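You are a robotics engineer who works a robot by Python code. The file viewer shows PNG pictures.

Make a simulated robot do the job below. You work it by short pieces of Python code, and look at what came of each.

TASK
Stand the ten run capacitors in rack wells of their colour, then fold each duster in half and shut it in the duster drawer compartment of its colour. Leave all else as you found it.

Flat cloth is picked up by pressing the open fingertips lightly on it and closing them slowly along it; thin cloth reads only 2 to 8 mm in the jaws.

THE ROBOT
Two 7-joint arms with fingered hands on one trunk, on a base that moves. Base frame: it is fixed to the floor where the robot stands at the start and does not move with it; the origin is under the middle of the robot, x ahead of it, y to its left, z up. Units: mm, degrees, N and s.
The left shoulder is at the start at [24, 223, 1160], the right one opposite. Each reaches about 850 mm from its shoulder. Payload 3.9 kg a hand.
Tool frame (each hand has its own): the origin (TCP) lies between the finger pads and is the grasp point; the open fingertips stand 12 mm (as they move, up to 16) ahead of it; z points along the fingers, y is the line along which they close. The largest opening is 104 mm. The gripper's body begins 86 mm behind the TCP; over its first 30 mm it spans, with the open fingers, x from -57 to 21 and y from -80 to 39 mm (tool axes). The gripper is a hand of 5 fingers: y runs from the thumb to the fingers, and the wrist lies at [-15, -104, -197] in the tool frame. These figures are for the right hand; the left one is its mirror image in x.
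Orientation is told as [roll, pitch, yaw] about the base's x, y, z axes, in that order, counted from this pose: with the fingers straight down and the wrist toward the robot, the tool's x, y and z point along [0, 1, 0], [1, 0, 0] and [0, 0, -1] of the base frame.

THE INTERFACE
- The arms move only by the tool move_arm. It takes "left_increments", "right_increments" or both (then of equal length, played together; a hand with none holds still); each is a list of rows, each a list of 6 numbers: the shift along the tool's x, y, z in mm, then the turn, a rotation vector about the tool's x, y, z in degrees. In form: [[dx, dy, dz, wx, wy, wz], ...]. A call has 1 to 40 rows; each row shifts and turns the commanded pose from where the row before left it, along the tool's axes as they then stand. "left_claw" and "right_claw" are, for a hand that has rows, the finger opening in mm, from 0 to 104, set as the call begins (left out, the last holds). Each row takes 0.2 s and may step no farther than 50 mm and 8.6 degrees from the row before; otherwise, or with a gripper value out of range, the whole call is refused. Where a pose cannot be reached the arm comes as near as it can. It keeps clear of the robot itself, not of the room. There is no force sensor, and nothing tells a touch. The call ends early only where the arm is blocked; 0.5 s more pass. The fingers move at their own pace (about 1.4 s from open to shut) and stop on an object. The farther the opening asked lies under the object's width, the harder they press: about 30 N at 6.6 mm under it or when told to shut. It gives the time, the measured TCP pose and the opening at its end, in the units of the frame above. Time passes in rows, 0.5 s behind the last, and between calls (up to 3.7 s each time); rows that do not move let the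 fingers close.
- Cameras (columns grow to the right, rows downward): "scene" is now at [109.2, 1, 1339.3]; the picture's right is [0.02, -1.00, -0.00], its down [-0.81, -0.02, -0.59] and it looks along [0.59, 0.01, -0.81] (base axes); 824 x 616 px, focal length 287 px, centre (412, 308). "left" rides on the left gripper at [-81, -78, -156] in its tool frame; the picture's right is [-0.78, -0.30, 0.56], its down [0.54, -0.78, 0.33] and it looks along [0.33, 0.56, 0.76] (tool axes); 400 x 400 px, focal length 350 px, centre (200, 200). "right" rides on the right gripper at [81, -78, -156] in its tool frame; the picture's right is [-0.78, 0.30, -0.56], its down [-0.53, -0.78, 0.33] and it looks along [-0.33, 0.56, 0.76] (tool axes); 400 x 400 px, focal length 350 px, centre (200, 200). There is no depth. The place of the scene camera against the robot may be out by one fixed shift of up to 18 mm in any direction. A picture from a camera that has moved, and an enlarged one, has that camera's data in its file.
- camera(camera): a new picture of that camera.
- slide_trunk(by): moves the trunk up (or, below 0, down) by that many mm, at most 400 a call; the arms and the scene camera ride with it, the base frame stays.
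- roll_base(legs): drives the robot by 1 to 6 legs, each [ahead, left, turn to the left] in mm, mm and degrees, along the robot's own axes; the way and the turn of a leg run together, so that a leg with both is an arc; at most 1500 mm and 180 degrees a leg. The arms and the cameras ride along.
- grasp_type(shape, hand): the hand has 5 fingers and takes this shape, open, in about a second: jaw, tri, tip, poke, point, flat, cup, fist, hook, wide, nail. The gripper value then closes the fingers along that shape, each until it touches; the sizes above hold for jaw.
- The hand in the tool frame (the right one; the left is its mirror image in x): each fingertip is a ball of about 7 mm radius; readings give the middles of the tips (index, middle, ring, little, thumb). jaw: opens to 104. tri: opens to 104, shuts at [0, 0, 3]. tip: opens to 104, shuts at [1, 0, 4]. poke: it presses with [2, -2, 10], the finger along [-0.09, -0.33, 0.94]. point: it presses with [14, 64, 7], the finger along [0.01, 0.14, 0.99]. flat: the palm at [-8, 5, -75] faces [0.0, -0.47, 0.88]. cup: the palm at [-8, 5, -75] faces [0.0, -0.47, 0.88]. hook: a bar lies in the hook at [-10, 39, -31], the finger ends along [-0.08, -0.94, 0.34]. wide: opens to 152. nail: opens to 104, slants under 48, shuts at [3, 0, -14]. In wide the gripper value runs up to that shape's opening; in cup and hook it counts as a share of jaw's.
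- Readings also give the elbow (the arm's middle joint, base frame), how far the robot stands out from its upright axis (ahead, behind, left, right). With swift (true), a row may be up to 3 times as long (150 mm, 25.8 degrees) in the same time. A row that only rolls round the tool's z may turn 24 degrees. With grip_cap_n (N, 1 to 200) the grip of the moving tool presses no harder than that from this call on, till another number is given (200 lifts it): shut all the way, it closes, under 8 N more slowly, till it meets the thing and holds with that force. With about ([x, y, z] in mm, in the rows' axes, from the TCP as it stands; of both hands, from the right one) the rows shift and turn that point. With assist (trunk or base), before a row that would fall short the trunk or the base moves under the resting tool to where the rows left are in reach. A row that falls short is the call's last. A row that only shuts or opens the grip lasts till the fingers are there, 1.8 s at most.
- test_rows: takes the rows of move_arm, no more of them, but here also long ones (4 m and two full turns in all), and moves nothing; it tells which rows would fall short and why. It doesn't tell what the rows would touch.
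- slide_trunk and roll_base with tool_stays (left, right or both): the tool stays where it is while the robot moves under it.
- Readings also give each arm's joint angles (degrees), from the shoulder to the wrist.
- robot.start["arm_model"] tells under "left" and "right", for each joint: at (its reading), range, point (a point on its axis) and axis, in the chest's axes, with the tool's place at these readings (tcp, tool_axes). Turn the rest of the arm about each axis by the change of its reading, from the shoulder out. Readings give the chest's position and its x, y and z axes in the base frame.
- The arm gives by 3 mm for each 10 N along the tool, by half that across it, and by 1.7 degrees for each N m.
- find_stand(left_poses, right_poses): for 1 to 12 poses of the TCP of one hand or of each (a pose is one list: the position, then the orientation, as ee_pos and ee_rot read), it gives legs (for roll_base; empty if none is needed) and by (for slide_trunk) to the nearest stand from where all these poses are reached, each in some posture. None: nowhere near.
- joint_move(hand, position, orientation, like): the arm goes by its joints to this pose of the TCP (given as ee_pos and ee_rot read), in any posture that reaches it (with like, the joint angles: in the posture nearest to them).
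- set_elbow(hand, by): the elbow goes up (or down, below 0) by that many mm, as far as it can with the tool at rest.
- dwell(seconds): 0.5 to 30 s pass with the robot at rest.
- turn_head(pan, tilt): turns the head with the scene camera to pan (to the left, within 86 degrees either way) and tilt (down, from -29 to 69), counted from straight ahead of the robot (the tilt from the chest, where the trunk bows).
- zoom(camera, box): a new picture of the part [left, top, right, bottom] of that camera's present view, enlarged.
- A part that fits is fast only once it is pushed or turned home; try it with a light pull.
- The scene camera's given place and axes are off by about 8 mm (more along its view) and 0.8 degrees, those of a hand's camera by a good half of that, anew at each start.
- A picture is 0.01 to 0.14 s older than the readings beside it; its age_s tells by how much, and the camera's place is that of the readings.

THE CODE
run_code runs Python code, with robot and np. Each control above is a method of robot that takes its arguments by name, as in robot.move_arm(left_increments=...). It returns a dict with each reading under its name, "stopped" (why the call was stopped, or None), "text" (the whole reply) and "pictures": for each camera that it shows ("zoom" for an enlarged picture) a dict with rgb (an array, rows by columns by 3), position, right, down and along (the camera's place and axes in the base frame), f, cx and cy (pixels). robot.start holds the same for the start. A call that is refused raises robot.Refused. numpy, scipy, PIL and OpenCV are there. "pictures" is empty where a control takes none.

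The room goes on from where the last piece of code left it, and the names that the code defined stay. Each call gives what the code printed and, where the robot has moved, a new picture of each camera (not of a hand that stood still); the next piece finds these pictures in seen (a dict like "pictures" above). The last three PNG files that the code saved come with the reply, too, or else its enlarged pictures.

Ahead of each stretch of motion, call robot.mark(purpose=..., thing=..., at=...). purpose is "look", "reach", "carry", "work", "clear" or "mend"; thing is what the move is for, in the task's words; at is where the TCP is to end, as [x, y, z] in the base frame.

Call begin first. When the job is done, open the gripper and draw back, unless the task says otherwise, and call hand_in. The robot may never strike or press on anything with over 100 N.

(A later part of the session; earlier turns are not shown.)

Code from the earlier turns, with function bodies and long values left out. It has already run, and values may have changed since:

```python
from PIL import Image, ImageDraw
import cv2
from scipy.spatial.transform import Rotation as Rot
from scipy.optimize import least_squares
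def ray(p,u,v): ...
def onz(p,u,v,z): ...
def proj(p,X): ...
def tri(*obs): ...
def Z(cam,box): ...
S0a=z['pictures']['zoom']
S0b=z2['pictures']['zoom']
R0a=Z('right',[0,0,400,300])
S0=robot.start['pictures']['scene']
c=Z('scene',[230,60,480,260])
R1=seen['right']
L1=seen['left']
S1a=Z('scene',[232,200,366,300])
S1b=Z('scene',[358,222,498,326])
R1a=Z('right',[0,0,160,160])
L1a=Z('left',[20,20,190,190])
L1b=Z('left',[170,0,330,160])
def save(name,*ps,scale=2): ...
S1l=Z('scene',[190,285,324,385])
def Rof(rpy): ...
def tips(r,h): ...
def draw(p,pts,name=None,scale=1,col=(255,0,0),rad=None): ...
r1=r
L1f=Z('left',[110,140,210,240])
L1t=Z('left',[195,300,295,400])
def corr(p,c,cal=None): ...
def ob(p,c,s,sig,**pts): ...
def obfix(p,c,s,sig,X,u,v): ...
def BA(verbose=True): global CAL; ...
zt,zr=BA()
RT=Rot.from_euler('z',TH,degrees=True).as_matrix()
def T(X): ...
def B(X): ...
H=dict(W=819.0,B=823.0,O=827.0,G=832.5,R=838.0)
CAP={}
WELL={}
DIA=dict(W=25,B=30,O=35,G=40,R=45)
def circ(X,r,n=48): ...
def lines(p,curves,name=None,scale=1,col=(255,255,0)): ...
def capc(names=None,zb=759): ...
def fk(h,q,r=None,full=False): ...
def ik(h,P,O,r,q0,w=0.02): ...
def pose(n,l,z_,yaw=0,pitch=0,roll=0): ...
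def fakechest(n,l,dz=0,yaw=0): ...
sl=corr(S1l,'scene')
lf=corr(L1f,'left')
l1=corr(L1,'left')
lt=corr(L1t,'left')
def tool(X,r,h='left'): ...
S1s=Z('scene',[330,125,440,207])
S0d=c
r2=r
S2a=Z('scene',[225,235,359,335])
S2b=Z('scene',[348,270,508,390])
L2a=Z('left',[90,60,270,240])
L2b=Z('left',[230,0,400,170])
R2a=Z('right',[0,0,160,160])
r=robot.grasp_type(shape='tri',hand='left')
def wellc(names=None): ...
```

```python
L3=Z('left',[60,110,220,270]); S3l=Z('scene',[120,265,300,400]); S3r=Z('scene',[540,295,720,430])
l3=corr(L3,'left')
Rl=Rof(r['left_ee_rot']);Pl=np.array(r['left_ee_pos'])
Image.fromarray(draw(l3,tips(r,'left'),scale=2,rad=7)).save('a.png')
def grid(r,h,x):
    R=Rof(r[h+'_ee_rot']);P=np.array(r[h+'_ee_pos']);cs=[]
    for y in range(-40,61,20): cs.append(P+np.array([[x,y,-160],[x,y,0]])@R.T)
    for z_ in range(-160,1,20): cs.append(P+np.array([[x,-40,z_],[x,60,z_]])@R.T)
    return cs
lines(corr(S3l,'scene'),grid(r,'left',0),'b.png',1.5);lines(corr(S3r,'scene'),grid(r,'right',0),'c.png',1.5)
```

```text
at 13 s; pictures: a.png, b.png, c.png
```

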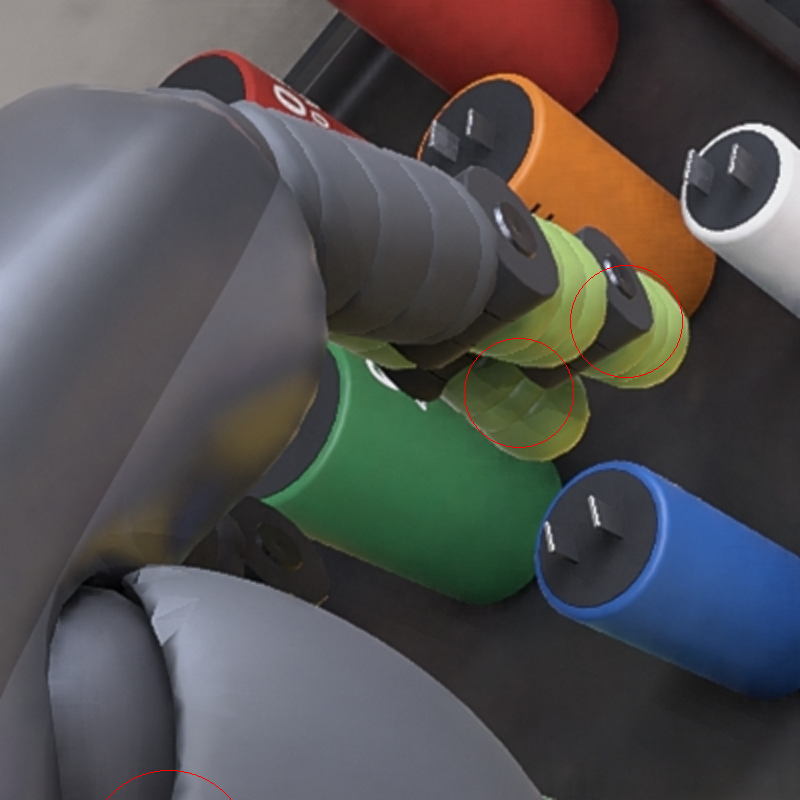

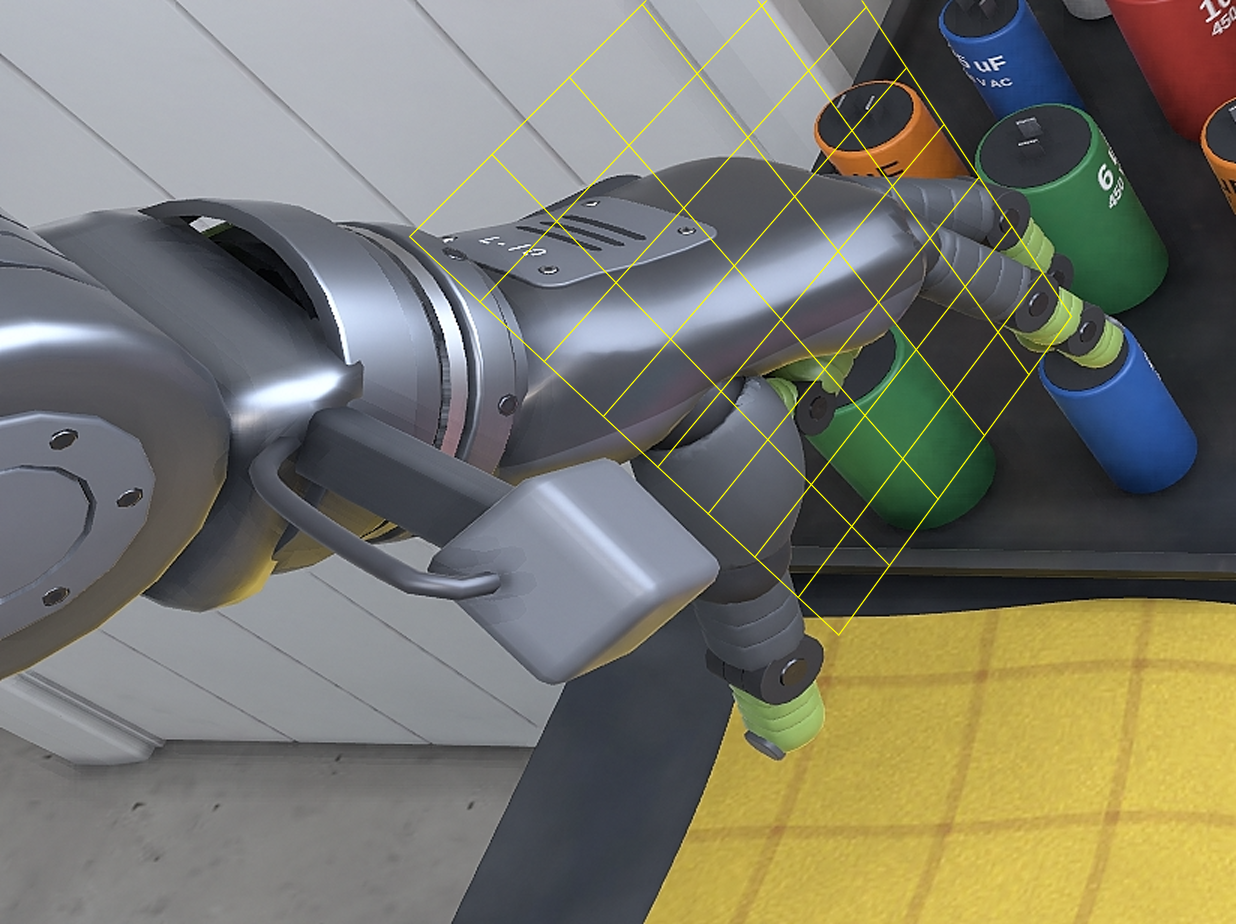

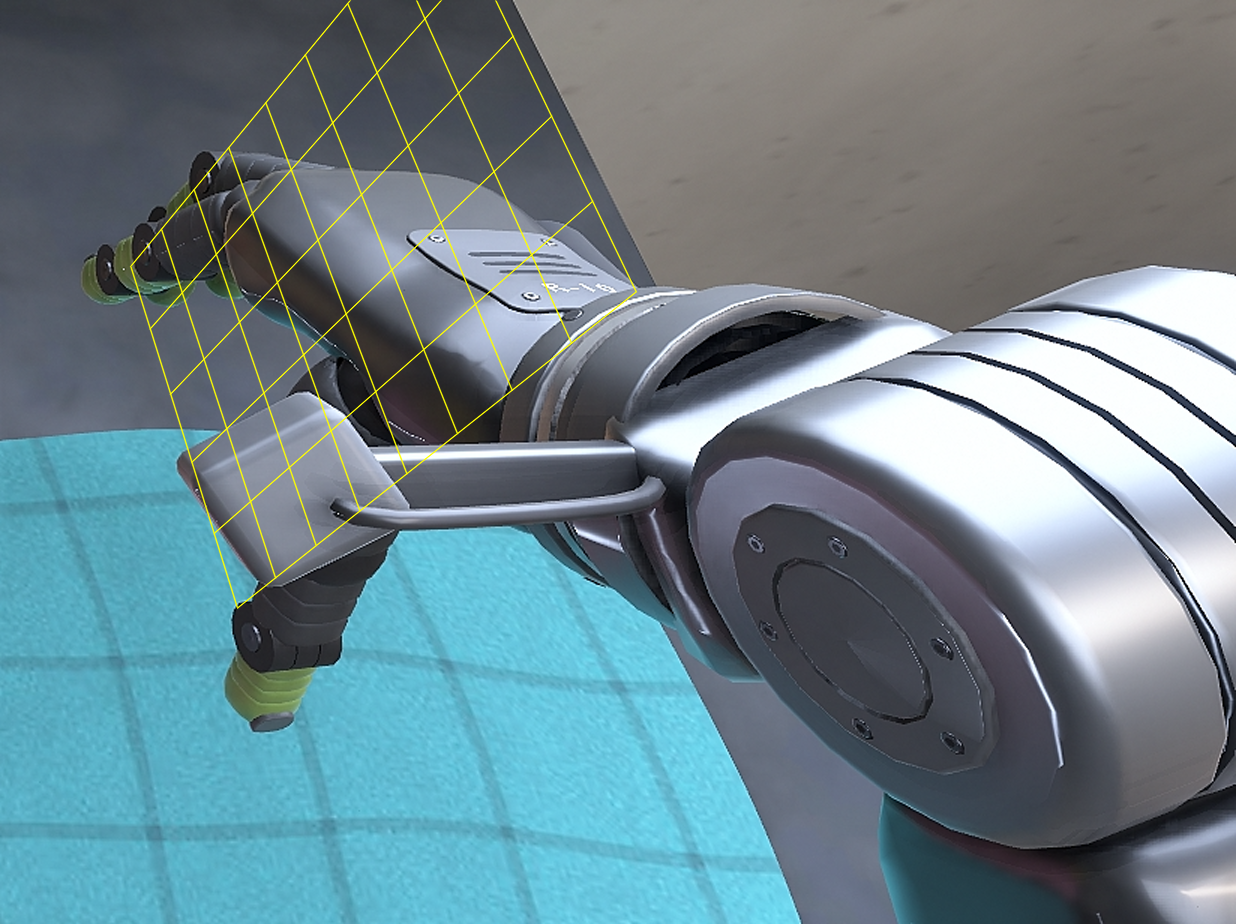

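```python
r=robot.camera(camera='left');print(r['left_fingertips'],r['left_opening'],r['left_ee_pos'],r['left_ee_rot'])
def intool(p,r,h,mirror=False):
    R=Rof(r[h+'_ee_rot']);q=dict(p);M=np.array([-1,1,1]) if mirror else np.ones(3)
    q['position']=((p['position']-np.array(r[h+'_ee_pos']))@R)*M
    for k in ('right','down','along'): q[k]=(p[k]@R)*M
    return q
pl=intool(corr(S3l,'scene'),r,'left');pr=intool(corr(S3r,'scene'),r,'right',True)
for a_,b_ in [((687,230),(437,239)),((592,204),(550,241)),((548,270),(532,296)),((792,670),(252,636))]:
    print(tri((pl,a_[0]/1.5,a_[1]/1.5),(pr,b_[0]/1.5,b_[1]/1.5)))
print('ring dip',tri((pl,820/1.5,405/1.5),(intool(l3,r,'left'),280/2,548/2)))
def onx(p,u,v,x):
    o,d=ray(p,u,v);return o+d*(x-o[0])/d[0]
for u,v in [(650,172),(700,160),(750,157),(800,167),(850,180)]:
    print(u,v,[onx(pl,u/1.5,v/1.5,x) for x in (20,35,50)])
for u,v in [(280,170),(360,171),(440,174),(480,186),(520,208)]:
    print(u,v,[onx(pr,u/1.5,v/1.5,x) for x in (20,35,50)])
```

```text
Traceback (most recent call last):
  File "code17", line 2, in <module>
    r=robot.camera(camera='left');print(r['left_fingertips'],r['left_opening'],r['left_ee_pos'],r['left_ee_rot'])
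                                        ~^^^^^^^^^^^^^^^^^^^
KeyError: 'left_fingertips'
at 13 s; pictures: none, as the robot has not moved
```

```python
print(r.keys(), r['text'])
r=dict(r2);
def intool(p,r,h,mirror=False):
    R=Rof(r[h+'_ee_rot']);q=dict(p);M=np.array([-1,1,1]) if mirror else np.ones(3)
    q['position']=((p['position']-np.array(r[h+'_ee_pos']))@R)*M
    for k in ('right','down','along'): q[k]=(p[k]@R)*M
    return q
pl=intool(corr(S3l,'scene'),r,'left');pr=intool(corr(S3r,'scene'),r,'right',True)
for a_,b_ in [((687,230),(437,239)),((592,204),(550,241)),((548,270),(532,296)),((792,670),(252,636))]:
    print(tri((pl,a_[0]/1.5,a_[1]/1.5),(pr,b_[0]/1.5,b_[1]/1.5)))
print('ring dip',tri((pl,820/1.5,405/1.5),(intool(l3,r,'left'),280/2,548/2)))
def onx(p,u,v,x):
    o,d=ray(p,u,v);return o+d*(x-o[0])/d[0]
for u,v in [(650,172),(700,160),(750,157),(800,167),(850,180)]:
    print(u,v,[onx(pl,u/1.5,v/1.5,x) for x in (20,35,50)])
for u,v in [(280,170),(360,171),(440,174),(480,186),(520,208)]:
    print(u,v,[onx(pr,u/1.5,v/1.5,x) for x in (20,35,50)])
print(intool(L3,r,'left')['position'],intool(L2a,r,'left')['position'],intool(L1a,r1,'left')['position'])
```

```text
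dict_keys(['stopped', 'text', 'taken', 'pictures']) taken
(array([   0.2,   -2.2, -116. ]), [0.6, 0.6])
(array([  24.4,   -2.1, -115.7]), [1.0, 1.0])
(array([  -0. ,  -27.2, -134.6]), [0.8, 0.8])
(array([-12.5, -56.5, -23. ]), [0.6, 0.6])
ring dip (array([-22.5, -16.9, -82.2]), [1.6, 1.6])
650 172 [array([  20. ,    8.9, -113.7]), array([ 35. ,  15.9, -99.9]), array([ 50. ,  22.9, -86.2])]
700 160 [array([  20. ,   18.8, -106.3]), array([ 35. ,  26.3, -92.2]), array([ 50. ,  33.7, -78.2])]
750 157 [array([ 20. ,  28. , -96.8]), array([ 35. ,  35.8, -82.3]), array([ 50. ,  43.6, -67.9])]
800 167 [array([ 20. ,  35.9, -84.2]), array([ 35. ,  44. , -69.2]), array([ 50. ,  52.1, -54.2])]
850 180 [array([ 20. ,  43.8, -70.2]), array([ 35. ,  52.2, -54.6]), array([ 50. ,  60.7, -39. ])]
280 170 [array([ 20. ,  62.3, -47.1]), array([ 35. ,  77.1, -25.5]), array([50. , 91.8, -3.8])]
360 171 [array([ 20. ,  43.3, -75.6]), array([ 35. ,  57.1, -55.3]), array([ 50. ,  70.9, -35.1])]
440 174 [array([  20. ,   26.2, -100.2]), array([ 35. ,  39.2, -81.2]), array([ 50. ,  52.1, -62.2])]
480 186 [array([  20. ,   16.5, -110.1]), array([ 35. ,  29. , -91.6]), array([ 50. ,  41.4, -73.1])]
520 208 [array([  20. ,    5.6, -118.3]), array([  35. ,   17.5, -100.2]), array([ 50. ,  29.4, -82.1])]
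[ -82.4  -78.3 -153.9] [ -82.4  -78.2 -153.9] [ -82.9  -77.6 -157. ]
at 13 s; pictures: none, as the robot has not moved
```

```python
np.set_printoptions(precision=2,suppress=True,linewidth=170)
CP={'left':np.array([-81,-78,-156.]),'right':np.array([81,-78,-156.])}
L00=robot.start['pictures']['left']
def axes(p): 
    R=np.array([p['right'],p['down'],p['along']],float).T;U,_,Vt=np.linalg.svd(R);return U@Vt
for rr,p in [(robot.start,L00),(r1,L1a),(r2,L2a)]:
    R=Rof(rr['left_ee_rot']);print(p['position'],rr['left_ee_pos'],rr['left_ee_rot'],fk('left',rr['left_joint angles'],rr)[0],(p['position']-np.array(rr['left_ee_pos']))@R)
    print((R.T@axes(p)).T.round(4).tolist())
for rr,p in [(robot.start,R0a),(r1,R1a),(r2,R2a)]:
    R=Rof(rr['right_ee_rot']);print(p['position'],rr['right_ee_pos'],rr['right_ee_rot'],fk('right',rr['right_joint angles'],rr)[0],(p['position']-np.array(rr['right_ee_pos']))@R)
    print((R.T@axes(p)).T.round(4).tolist())
for rr,p in [(robot.start,S0a),(r1,S1a),(r2,S2a)]:
    C=np.array(rr['chest axes']).T;print(p['position'],(p['position']-np.array(rr['chest position']))@C)
```

```text
[ 511.1   58.2 1056.4] [587.9, 140.1, 900.1] [-0.1, 0.2, 0.0] [587.24 141.1  901.01] [ -82.17  -77.35 -155.89]
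[[-0.7749, -0.2945, 0.5593], [0.5362, -0.7748, 0.3349], [0.3347, 0.5594, 0.7583]]
[ 506.    61.3 1058.3] [583.3, 143.9, 901.0] [-0.2, 0.0, 0.2] [581.75 142.97 901.  ] [ -82.88  -77.59 -157.01]
[[-0.7756, -0.295, 0.558], [0.5348, -0.7767, 0.3327], [0.3353, 0.5565, 0.7602]]
[ 658.4  105.8 1057.7] [736.2, 188.1, 903.5] [-0.2, 0.0, 0.3] [733.62 187.94 900.99] [ -82.43  -78.23 -153.91]
[[-0.775, -0.2964, 0.5581], [0.5364, -0.7755, 0.3329], [0.3341, 0.5574, 0.7601]]
[ 434.1 -203.4 1018.6] [513.2, -284.8, 862.8] [0.0, 0.1, -0.1] [ 511.58 -283.35  863.29] [  81.26  -79.51 -155.66]
[[-0.7756, 0.2967, -0.5571], [-0.5359, -0.7759, 0.3329], [-0.3335, 0.5567, 0.7608]]
[ 784.2 -293.4 1018.9] [882.2, -348.7, 864.4] [0.0, 0.1, 16.3] [ 881.06 -348.68  863.22] [  80.58  -78.81 -154.36]
[[-0.7762, 0.2944, -0.5575], [-0.5338, -0.7775, 0.3326], [-0.3355, 0.5558, 0.7606]]
[ 783.1 -292.9 1020.6] [881.8, -347.3, 864.9] [0.0, 0.0, 16.4] [ 880.18 -348.21  864.43] [  80.05  -79.32 -155.7 ]
[[-0.7766, 0.298, -0.555], [-0.5362, -0.7752, 0.3339], [-0.3307, 0.5569, 0.7619]]
[ 109.2    1.  1339.3] [113.39   1.11 184.77]
[ 414.2 -188.  1339.4] [113.95   1.79 185.37]
[ 565.9 -142.9 1339.6] [113.93   2.16 185.01]
at 13 s; pictures: none, as the robot has not moved
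```

```python
print('ring dip',onx(pl,820/1.5,405/1.5,17),onx(intool(l3,r,'left'),280/2,548/2,17))
from scipy.spatial.transform import Slerp
KC={'left':intool(corr(L1,'left'),r1,'left'),'right':intool(corr(R1,'right'),r1,'right')}
def hc(p,h,P=None,R=None):
    "hand picture in tool frame, or in the base frame for a given tool pose"
    q=dict(p)
    for k in ('position','right','down','along'): q[k]=KC[h][k].copy()
    if P is not None:
        q['position']=P+R@q['position']
        for k in ('right','down','along'): q[k]=R@q[k]
    return q
def est(r,h):
    P,O=fk(h,r[h+'_joint angles'],r);return np.array(r[h+'_ee_pos']),Rof(r[h+'_ee_rot']),P,O
def Rt(yaw=0,pitch=0,roll=0): return RT@Rof([roll,pitch,yaw])
def W(n,l,z_,yaw=0,pitch=0,roll=0): return (B([n,l,z_]),Rt(yaw,pitch,roll))
CMD={'left':(np.array([735.0,188.0,902.0]),Rof([-.2,0,.3])),'right':(np.array([881.0,-348.0,864.6]),Rof([0,0,16.4]))}
def dense(wps,blend):
    "polyline with rounded corners -> positions and waypoint parameter"
    P=[np.array(w[0],float) for w in wps];n=len(P);pts=[];par=[]
    L=[np.linalg.norm(P[i+1]-P[i]) for i in range(n-1)]
    bl=blend if hasattr(blend,'__len__') else [blend]*n
    def at(s):
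        i=min(int(s),n-2);return P[i]+(P[i+1]-P[i])*(s-i)
    cur=0.
    for i in range(1,n):
        if i<n-1 and min(L[i-1],L[i])>1e-6:
            b=bl[i-1];fa=min(b/L[i-1],(.5 if i>1 else 1));fb=min(b/L[i],(.5 if i<n-2 else 1))
        else: fa=fb=0
        for s in np.linspace(cur,i-fa,30): pts.append(at(s));par.append(s)
        if fa>0:
            a,c_=at(i-fa),at(i+fb)
            for t in np.linspace(0,1,30): pts.append((1-t)**2*a+2*t*(1-t)*P[i]+t*t*c_);par.append((1-t)**2*(i-fa)+2*t*(1-t)*i+t*t*(i+fb))
        cur=i+fb
    return np.array(pts),np.array(par)
def plan(start,wps,v=40,w=7,blend=30,acc=14,n=None,vend=None):
    wps=[start]+list(wps);pts,par=dense(wps,blend)
    sl_=Slerp(np.arange(len(wps)),Rot.from_matrix([x[1] for x in wps]));Rs=sl_(np.clip(par,0,len(wps)-1))
    ds=np.linalg.norm(np.diff(pts,axis=0),axis=1);da=np.degrees((Rs[:-1].inv()*Rs[1:]).magnitude())
    s=np.r_[0,np.cumsum(np.maximum(ds,da*v/w)+1e-9)];S=s[-1]
    g=np.linspace(0,S,400);vv=np.minimum(v,np.sqrt(2*acc*np.maximum(g,acc/8)));vv=np.minimum(vv,np.sqrt(2*(vend or acc)*np.maximum(S-g,(vend or acc)/8)))
    t=np.r_[0,np.cumsum(np.diff(g)/((vv[1:]+vv[:-1])/2))];N=n or max(1,int(np.ceil(t[-1])))
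    ss=np.interp(np.linspace(0,t[-1],N+1)[1:],t,g)
    return [(np.array([np.interp(x,s,pts[:,k]) for k in range(3)]),sl_(min(np.interp(x,s,par),len(wps)-1)).as_matrix()) for x in ss]
def rows(start,poses):
    out=[];P,R=start
    for p,o in poses:
        out.append([*(R.T@(p-P)),*np.degrees(Rot.from_matrix(R.T@o).as_rotvec())]);P,R=p,o
    return [[round(float(x),4) for x in row] for row in out]
def status(r,h):
    P,R,Pf,Rf=est(r,h);C=CMD[h]
    print(h,'T',T(P).round(1),'read-cmd',T(P-C[0]).round(1),'fk-cmd',T(Pf-C[0]).round(1),'rot',np.degrees(Rot.from_matrix(R@C[1].T).as_rotvec()).round(1),'open',r[h+'_opening'],'q',r[h+'_joint angles'],'stopped',r['stopped'],'t',r['time_s'])
def run(left=None,right=None,**kw):
    global r
    a={}
    if left and right:
        N=max(len(left),len(right));left=left+[left[-1]]*(N-len(left));right=right+[right[-1]]*(N-len(right))
    for h,ps in (('left',left),('right',right)):
        if ps: a[h+'_increments']=rows(CMD[h],ps)
    r=robot.move_arm(**a,**kw)
    for h,ps in (('left',left),('right',right)):
        if ps: CMD[h]=ps[-1];status(r,h)
    if r['stopped']: print(r['text'])
    return r
def handpts(w):
    S=[];yt=w/2+7
    for x,m,bul in ((-9,(-7,32,-70),3),(9,(10,34,-72),9)):
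        for t in np.linspace(0,1,10):
            p=np.array(m)*(1-t)+np.array([x,yt,3.5])*t;p[1]+=bul*np.sin(np.pi*t);S.append([*p,11-4*t if t>.85 else 10.5])
    for t in np.linspace(0,1,12):
        p=np.array([-3,-38,-95])*(1-t)+np.array([0,-yt-1,2])*t;p[1]-=4*np.sin(np.pi*t);S.append([*p,(20-13*t if t<.6 else 10.5 if t<.9 else 8)])
    S+=[[27,31,-72,11],[27,22,-55,10],[27,12,-40,10],[26,-8,-38,9],[43,24,-80,11],[42,18,-62,9],[41,8,-48,9],[39,-8,-44,8]]
    for x in (-6,8,22,36):
        for z_ in (-80,-90,-100,-110,-120): S.append([x,-2+1.36*(z_+116)-9-(4 if x>30 else 0),z_+12,15])
    S+=[[15,-60,-140,42],[15,-104,-197,55],[-81,-78,-160,30],[-45,-90,-180,15]]
    return np.array(S,float)
STATE={n:[*CAP[n][:2],761,CAP[n][2]] for n in CAP}
def boxd(X,lo,hi): return np.linalg.norm(np.maximum(np.maximum(np.array(lo)-X,X-np.array(hi)),0),axis=-1)
def cyld(X,c,rad,z0,z1):
    dr=np.linalg.norm(X[:,:2]-c,axis=1)-rad;dz=np.maximum(z0-X[:,2],X[:,2]-z1)
    return np.where((dr<0)&(dz<0),np.maximum(dr,dz),np.hypot(np.maximum(dr,0),np.maximum(dz,0)))
def clear(poses,w,held=None,skip=(),gz=None,show=5):
    S=handpts(w);nh=len(S)
    if held:
        rad=DIA[held[0]]/2;a=np.linspace(0,2*np.pi,16,endpoint=False)
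        S=np.vstack([S]+[np.stack([rad*np.cos(a),rad*np.sin(a),0*a+z_,0*a],1) for z_ in np.linspace(0,gz,5)])
    best={}
    for i in range(len(poses)-1):
      for t in (0,.33,.66,1):
        P=poses[i][0]*(1-t)+poses[i+1][0]*t;R=poses[i+(t>.5)][1]
        X=P+S[:,:3]@R.T;XT=T(X);d={}
        d['sill']=boxd(XT,[960,-1500,950],[1200,-138,979])-S[:,3];d['wall']=1150-XT[:,0]-S[:,3]
        d['rack']=(boxd(XT,[822,-493,700],[957,-168,790])-S[:,3])[:nh]
        for n,(x,y,z0,z1) in STATE.items():
            if n==held or n in skip: continue
            d[n]=np.minimum(cyld(X,[x,y],DIA[n[0]]/2,z0,z1),cyld(X,[x,y],8,z1,z1+9))-S[:,3]
        for k,v in d.items():
            if k not in best or v.min()<best[k][0]: best[k]=(round(float(v.min()),1),i,int(v.argmin()))
    return sorted(best.items(),key=lambda kv:kv[1][0])[:show]
def test(h,ps):
    t=robot.test_rows(**{h+'_increments':rows(CMD[h],ps)});print(t['text'])
n_,l_,_=T(CAP['W1'])
ps=plan(CMD['left'],[W(n_,l_,885,-20),W(n_,l_,842,-20)],blend=40)
print(len(ps),clear([CMD['left']]+ps,42));test('left',ps)
test('left',[W(850,-300,870,0),W(923,-455,850,0),W(923,-455,817,0),W(860,-456,825,-50),W(1074,79,900,0),W(1074,79,807,0)])
Image.fromarray(draw(hc(L3,'left'),np.array([[-9.0, 57.5, 3.2], [9.0, 58.9, 3.7]]),scale=2,rad=7)).save('a.png')
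```

```text
ring dip [ 17.     1.31 -34.31] [ 17.    24.1  -38.09]
7 [('W1', (16.2, 6, 31)), ('O1', (19.0, 6, 19)), ('B1', (34.4, 6, 31)), ('sill', (51.5, 5, 40)), ('G2', (63.8, 6, 39))]
every row is in reach
left fingertips at the last pose, as now bent (base frame): [[938.0, 176.0, 839.0], [940.0, 193.0, 838.0], [874.0, 214.0, 892.0], [874.0, 226.0, 898.0], [820.0, 192.0, 840.0]]
every row is in reach
left fingertips at the last pose, as now bent (base frame): [[1068.0, 386.0, 804.0], [1064.0, 402.0, 803.0], [995.0, 399.0, 857.0], [991.0, 410.0, 863.0], [952.0, 360.0, 805.0]]
at 13 s; pictures: scene, a.png
```

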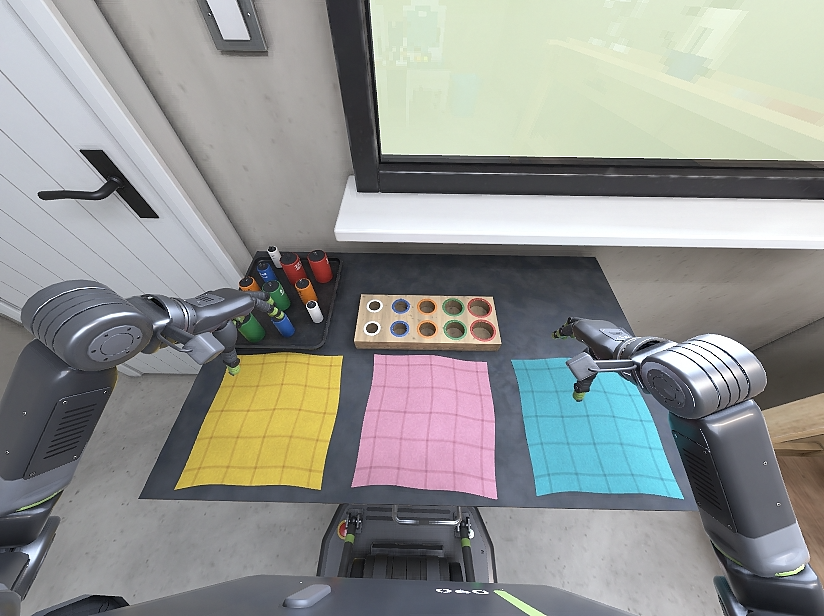

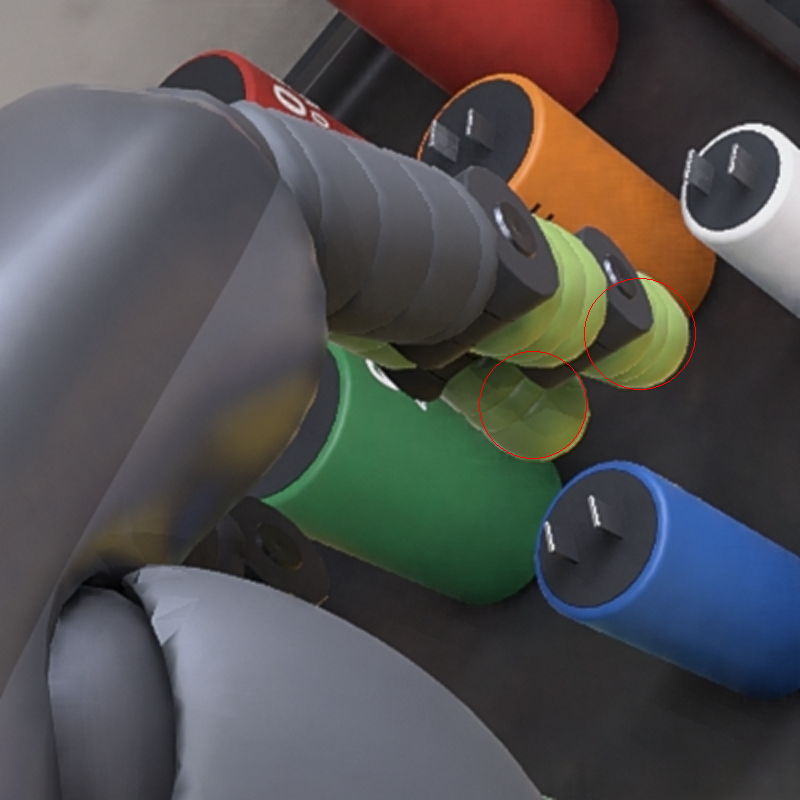

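```python
_hp=handpts
def handpts(w): return np.vstack([_hp(w),[[26,24,-38,10],[26,1,-34,9],[41,20,-47,9],[40,0,-42,9]]])
robot.mark(purpose='reach',thing='white run capacitor',at=B([n_,l_,807]).round().tolist())
r=run(left=ps,left_claw=44)
print(r['left_fingertips'])
La=Z('left',[120,150,360,390]);Sa=Z('scene',[255,255,375,345])
pa=hc(La,'left',*CMD['left'])
save('a.png',lines(pa,capc(zb=761),None,2),lines(corr(La,'left'),capc(zb=761),None,2),scale=1)
Image.fromarray(draw(dict(corr(Sa,'scene'),rgb=lines(corr(Sa,'scene'),capc(zb=761))),tips(r,'left'),rad=7)).save('b.png')
```

```text
left T [897.2 -66.9 842.2] read-cmd [ 0.2 -0.7  0.2] fk-cmd [-1.  -0.6  0.4] rot [0.  0.  0.2] open 44.3 q [27.5, 33.2, -18.6, 107.3, 37.8, -80.2, 7.2] stopped None t 15.0
[[-8.2, 29.4, 4.8], [8.9, 28.1, 3.6], [25.3, -6.4, -55.1], [36.7, -8.2, -61.5], [-0.3, -29.7, 3.0]]
at 15 s; pictures: scene, left, a.png, b.png
```

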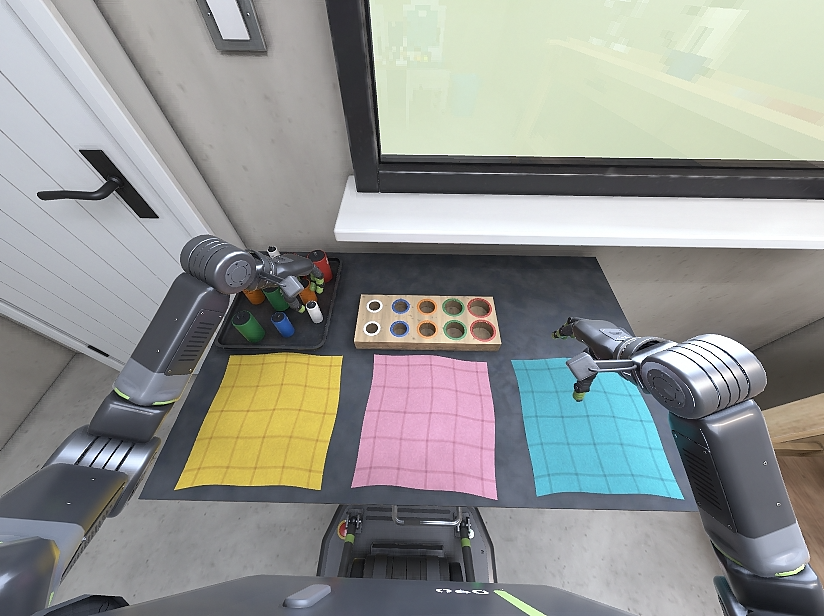

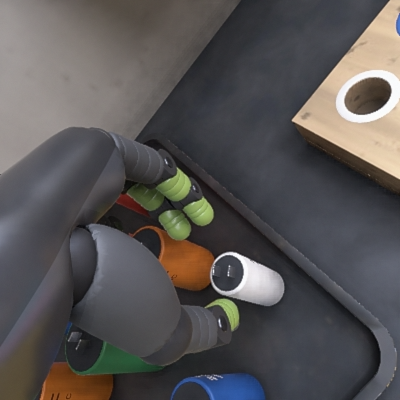

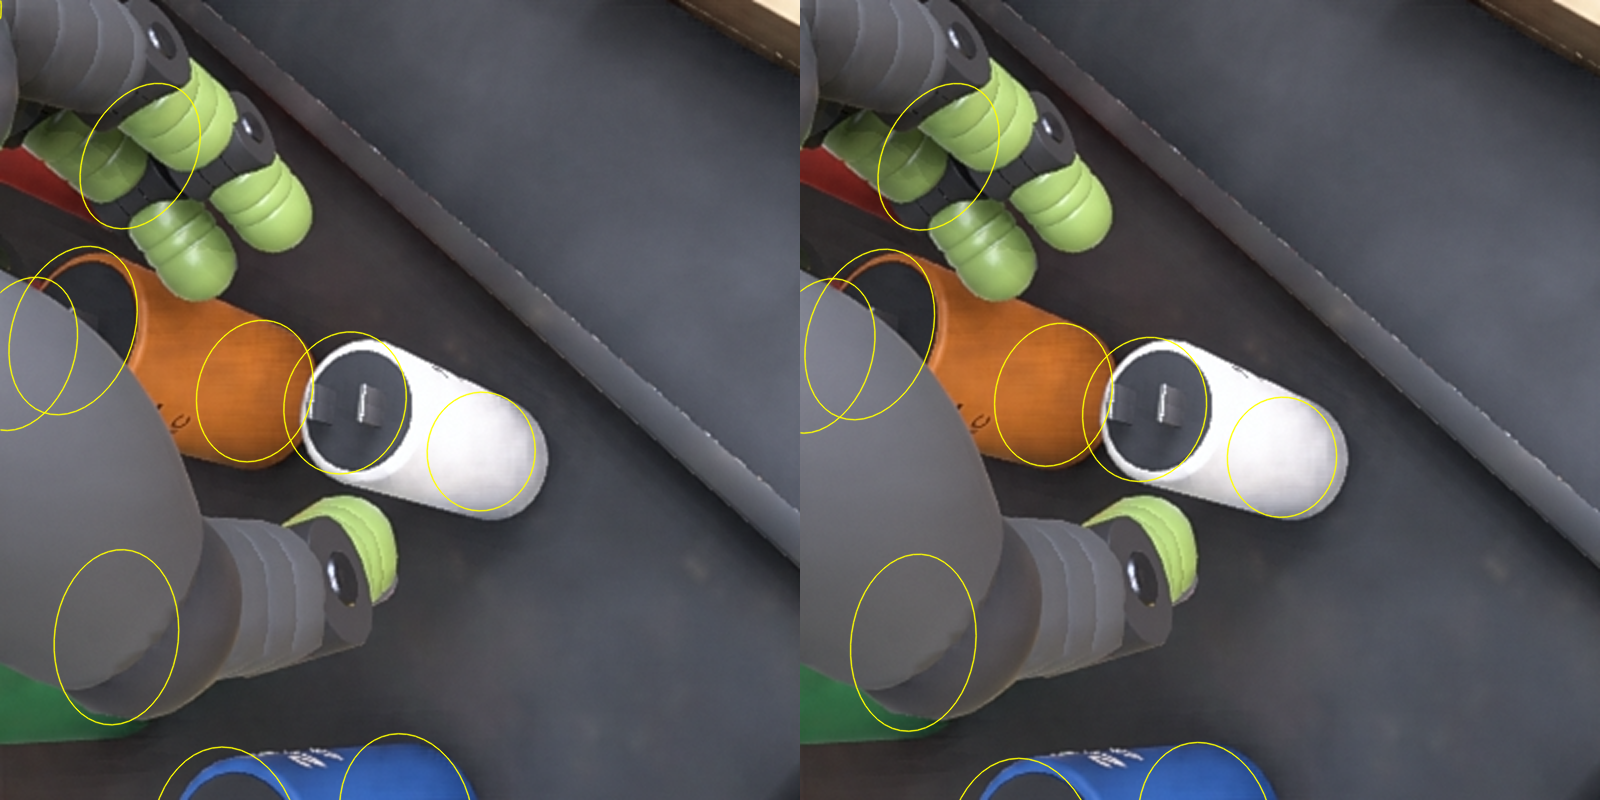

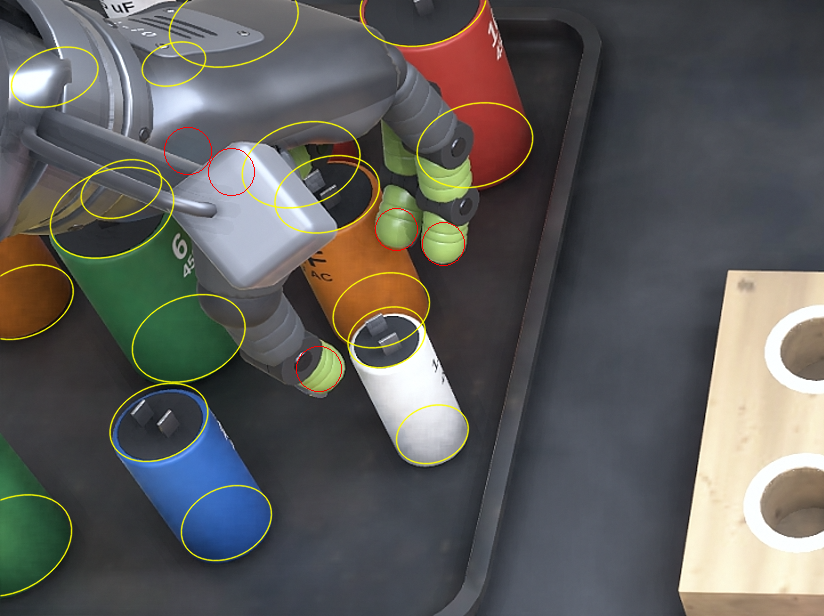

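```python
from scipy.ndimage import map_coordinates,gaussian_filter1d
def cls(rgb,k):
    h=cv2.cvtColor(np.clip(rgb,0,255).astype(np.float32).reshape(-1,1,3)/255,cv2.COLOR_RGB2HSV).reshape(*rgb.shape);H_,S_,V_=h[...,0],h[...,1],h[...,2]
    return {'R':((H_<14)|(H_>340))&(S_>.35),'O':(H_>16)&(H_<38)&(S_>.5),'G':(H_>115)&(H_<170)&(S_>.3),'B':(H_>200)&(H_<235)&(S_>.4),'W':(S_<.13)&(V_>.5),'K':(V_<.42)&(S_<.35)}[k]
def edges(p,X,Xo,kin,kout=None,rng=3.):
    "X on the edge, Xo 1 mm outward; returns pixel points"
    u=proj(p,X);n=proj(p,Xo)-u;mm=p['f']/((X-p['position'])@p['along'])
    t=np.gradient(u,axis=0);nn=np.stack([t[:,1],-t[:,0]],1);nn/=np.linalg.norm(nn,axis=1)[:,None]+1e-9;nn*=np.sign((nn*n).sum(1))[:,None]
    out=[];im=p['rgb'].astype(float);Hh,Ww=im.shape[:2]
    for a,d,m in zip(u,nn,mm):
        k=max(rng*m,4)+3;s=np.arange(-k,k+.01,.5);q=a+s[:,None]*d-.5
        if q.min()<0 or q[:,0].max()>Ww-1 or q[:,1].max()>Hh-1: continue
        pr=np.stack([map_coordinates(im[...,c],[q[:,1],q[:,0]],order=1) for c in range(3)],1)
        g=np.linalg.norm(gaussian_filter1d(pr,1.5,axis=0,order=1),axis=1);ci=cls(pr,kin);co=cls(pr,kout) if kout else ~ci
        o=4;ok=np.zeros(len(s),bool);ok[o:-o]=ci[:-2*o]&co[2*o:]
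        ok[1:-1]&=(g[1:-1]>=g[:-2])&(g[1:-1]>=g[2:])&(g[1:-1]>3)
        if not ok.any(): continue
        i=np.argmax(np.where(ok,g*np.exp(-.5*(s/k)**2),0));dd=.5*(g[i-1]-g[i+1])/(g[i-1]-2*g[i]+g[i+1]-1e-9)
        out.append(a+(s[i]+.5*dd)*d)
    return np.array(out).reshape(-1,2)
def rays(p,uv):
    d=np.outer((uv[:,0]-p['cx'])/p['f'],p['right'])+np.outer((uv[:,1]-p['cy'])/p['f'],p['down'])+p['along'];return p['position'],d
def basis(ax):
    ax=ax/np.linalg.norm(ax);e1=np.cross([0,1,0],ax);e1/=np.linalg.norm(e1);return e1,np.cross(ax,e1),ax
def rcirc(p,uv,c,rad,ax=np.array([0,0,1.])):
    o,d=rays(p,uv);X=o+d*(((c-o)@ax)/(d@ax))[:,None];return np.linalg.norm(X-c,axis=1)-rad
def rside(p,uv,c,rad,ax=np.array([0,0,1.])):
    o,d=rays(p,uv);n=np.cross(d,ax);return np.abs(n@(c-o))/np.linalg.norm(n,axis=1)-rad
def cyl_edges(p,k,cb,ax,h,rad,rd,rng=3.):
    e1,e2,ax=basis(ax);v=p['position']-cb;vx,vy=v@e1,v@e2;a0=np.arctan2(vy,vx);da=np.arccos(rad/np.hypot(vx,vy))
    def ring(a): return np.outer(np.cos(a),e1)+np.outer(np.sin(a),e2)
    u=ring(np.linspace(0,2*np.pi,48));E={}
    E['top']=edges(p,cb+ax*h+u*rd,cb+ax*h+u*(rd+1),'K',k,rng)
    u=ring(a0+np.linspace(-1.2,1.2,24));E['bot']=edges(p,cb+u*rad,cb+u*(rad+1),k,None,rng)
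    ss=[]
    for sg in (-1,1):
        u=ring(np.array([a0+sg*da]))[0];X=cb+u*rad+np.outer(np.linspace(3,h-4,24),ax);ss.append(edges(p,X,X+u,k,None,rng))
    E['side']=np.vstack(ss);return E
def ring_edges(p,k,c,ro,rng=3.):
    a=np.linspace(0,2*np.pi,48);u=np.stack([np.cos(a),np.sin(a),0*a],1);return edges(p,c+u*ro,c+u*(ro+1),k,None,rng)
GEO={k:dict(r=DIA[k]/2-.2,rd=DIA[k]/2-2,h=H[k]-761.5,ro=DIA[k]/2+1.4+5) for k in DIA};ZB=761.5;ZR=zr
VIEWS=[(S1a,'scene',1),(S1b,'scene',1),(S2a,'scene',2),(S2b,'scene',2),(Sa,'scene',3),(S0b,'scene',0),(S0a,'scene',0),
       (hc(L1a,'left',np.array(r1['left_ee_pos']),Rof(r1['left_ee_rot'])),'left',4),(hc(L1b,'left',np.array(r1['left_ee_pos']),Rof(r1['left_ee_rot'])),'left',4),
       (hc(L2a,'left',np.array([735.0,188.0,902.0]),Rof([-.2,0,.3])),'left',5),(hc(L2b,'left',np.array([735.0,188.0,902.0]),Rof([-.2,0,.3])),'left',5),
       (hc(La,'left',*CMD['left']),'left',6),(hc(seen['left'] if 'left' in seen else r['pictures']['left'],'left',*CMD['left']),'left',6)] if False else None
Lfull=robot.camera(camera='left')['pictures']['left']
V=[(corr(p,'scene'),'scene',g) for p,g in [(S1a,1),(S1b,1),(S2a,2),(S2b,2),(Sa,3),(S0b,0)]]
V+=[(hc(p,'left',np.array(r1['left_ee_pos']),Rof(r1['left_ee_rot'])),'left',4) for p in (L1a,L1b)]
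V+=[(hc(p,'left',np.array([735.0,188.0,902.0]),Rof([-.2,0,.3])),'left',5) for p in (L2a,L2b)]
V+=[(hc(p,'left',*CMD['left']),'left',6) for p in (La,Lfull)]
def pert(p,k,g):
    q=corr(p,'x',{'x':k});Rg=Rot.from_rotvec(np.radians(g[3:])).as_matrix();q['position']=q['position']+g[:3]
    for a in ('right','down','along'): q[a]=Rg@q[a]
    return q
cn=list(CAP);wn=list(WELL);ks=list(DIA)
def pack(): return np.r_[np.zeros(12+7*6),np.concatenate([CAP[n][:2] for n in cn]),np.concatenate([WELL[n][:2] for n in wn]),np.concatenate([[GEO[k][a] for a in('r','rd','h','ro')] for k in ks]),ZB,ZR]
def unp(x):
    cams=[pert(p,x[:6] if c=='scene' else x[6:12],x[12+6*g:18+6*g]) for p,c,g in V]
    return cams,dict(zip(cn,x[54:74].reshape(-1,2))),dict(zip(wn,x[74:94].reshape(-1,2))),dict(zip(ks,x[94:114].reshape(-1,4))),x[114],x[115]
x=pack();up=np.array([0,0,1.])
for it,rng in enumerate((3.5,1.5,1.0)):
    cams,C_,W_,G_,zb_,zr_=unp(x);EE=[]
    for i,p in enumerate(cams):
        for n in cn:
            g=G_[n[0]];E=cyl_edges(p,n[0],np.r_[C_[n],zb_],up,g[2],g[0],g[1],rng)
            for t,e in E.items():
                if len(e)>=8: EE.append((i,n,t,e))
        for n in wn:
            e=ring_edges(p,n[0],np.r_[W_[n],zr_],G_[n[0]][3],rng)
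            if len(e)>=10: EE.append((i,n,'ring',e))
    def f(x):
        cams,C_,W_,G_,zb_,zr_=unp(x);res=[]
        for i,n,t,e in EE:
            g=G_[n[0]];p=cams[i]
            res.append((rcirc(p,e,np.r_[W_[n],zr_],g[3]) if t=='ring' else rcirc(p,e,np.r_[C_[n],zb_+g[2]],g[1]) if t=='top' else rcirc(p,e,np.r_[C_[n],zb_],g[0]) if t=='bot' else rside(p,e,np.r_[C_[n],zb_],g[0]))/.3)
        pri=np.r_[x[:6]/[2,2,2,.2,.2,.2],x[6:12]/[1,1,1.5,.2,.2,.2],(x[12:54].reshape(-1,6)/[.8,.8,.8,.1,.1,.1]).ravel()]
        pl_=hc({},'left');q=corr(pl_|dict(f=350,cx=0,cy=0),'x',{'x':x[6:12]});X=np.array([[0,30,3],[0,-50,3.]])
        tipe=(proj(q,X)-proj(pl_|dict(f=350,cx=0,cy=0),X)).ravel()/1.0
        return np.concatenate([np.sign(a)*np.sqrt(np.log1p(a*a)) *.5 for a in res]+[pri,tipe])
    s=least_squares(f,x,max_nfev=15);x=s.x;print(len(EE),np.sqrt(np.mean(f(x)**2)))
cams,C_,W_,G_,zb_,zr_=unp(x)
print('cal',x[:12]);print(x[12:54].reshape(-1,6));print(G_,zb_,zr_)
for n in cn: print(n,T([*C_[n],0]),T([*(C_[n]-CAP[n][:2]),0]))
for n in wn: print(n,T([*W_[n],0]),T([*(W_[n]-WELL[n][:2]),0]))
def dots(p,es,scale=2):
    im=cv2.resize(p['rgb'],None,fx=scale,fy=scale,interpolation=cv2.INTER_CUBIC).copy()
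    for e in es:
        for u,v in e: cv2.circle(im,(int(u*scale),int(v*scale)),1,(255,0,255),-1)
    return im
save('a.png',dots(cams[10],[e for i,n,t,e in EE if i==10]),dots(cams[8],[e for i,n,t,e in EE if i==8]),scale=1)
save('b.png',dots(cams[3],[e for i,n,t,e in EE if i==3],1),dots(cams[0],[e for i,n,t,e in EE if i==0],1),scale=1)
```

```text
173 0.30050646803372805
171 0.25233464949634515
171 0.25108916128697906
cal [ 0.45 -0.86  1.49 -0.05 -0.02 -0.06 -0.6   0.55 -0.29  0.19  0.17 -0.11]
[[ 0.78 -0.17  0.03  0.   -0.02 -0.01]
 [-0.41  0.03  0.09 -0.02  0.01 -0.  ]
 [ 0.11 -0.09 -0.    0.    0.02  0.01]
 [-0.23  0.01 -0.23 -0.    0.    0.02]
 [-0.52 -0.3   0.54 -0.04  0.02 -0.06]
 [-0.47  0.61 -0.27 -0.   -0.01 -0.06]
 [ 0.75 -0.09 -0.15 -0.04 -0.03  0.1 ]]
{'W': array([12.52, 10.46, 56.28, 18.96]), 'B': array([15.05, 13.04, 60.14, 21.42]), 'O': array([17.52, 15.49, 64.19, 23.97]), 'G': array([20.  , 18.05, 70.17, 26.43]), 'R': array([22.53, 20.46, 76.11, 28.91])} 764.7758100802174 792.9060236352017
W1 [893.11 -68.23   0.  ] [-3.91 -2.07  0.  ]
W2 [1067.97   76.47    0.  ] [-5.61 -2.83  0.  ]
B1 [855.03  -6.42   0.  ] [-3.28 -2.82  0.  ]
B2 [1001.84   76.58    0.  ] [-4.64 -3.1   0.  ]
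O1 [947.35 -36.77   0.  ] [-3.99 -1.75  0.  ]
O2 [947.6   96.34   0.  ] [-2.93 -2.13  0.  ]
G1 [843.56  64.57   0.  ] [-3.54 -2.88  0.  ]
G2 [931.79  30.29   0.  ] [-4.36 -2.16  0.  ]
R1 [1028.26  -54.57    0.  ] [-5.86 -1.99  0.  ]
R2 [1015.59   11.1     0.  ] [-5.95 -2.19  0.  ]
Wn [ 853.74 -206.22    0.  ] [-3.56 -0.78  0.  ]
Wf [ 915.79 -205.38    0.  ] [-4.25 -0.73  0.  ]
Bn [ 854.62 -268.31    0.  ] [-3.62 -0.26  0.  ]
Bf [ 916.73 -267.46    0.  ] [-3.85 -0.33  0.  ]
On [ 855.47 -330.42    0.  ] [-3.13  0.18  0.  ]
Of [ 917.59 -329.57    0.  ] [-3.85  0.2   0.  ]
Gn [ 856.31 -392.57    0.  ] [-2.96  0.73  0.  ]
Gf [ 918.45 -391.71    0.  ] [-3.54  0.62  0.  ]
Rn [ 857.17 -454.71    0.  ] [-2.75  1.22  0.  ]
Rf [ 919.29 -453.86    0.  ] [-3.57  1.23  0.  ]
at 15 s; pictures: a.png, b.png
```

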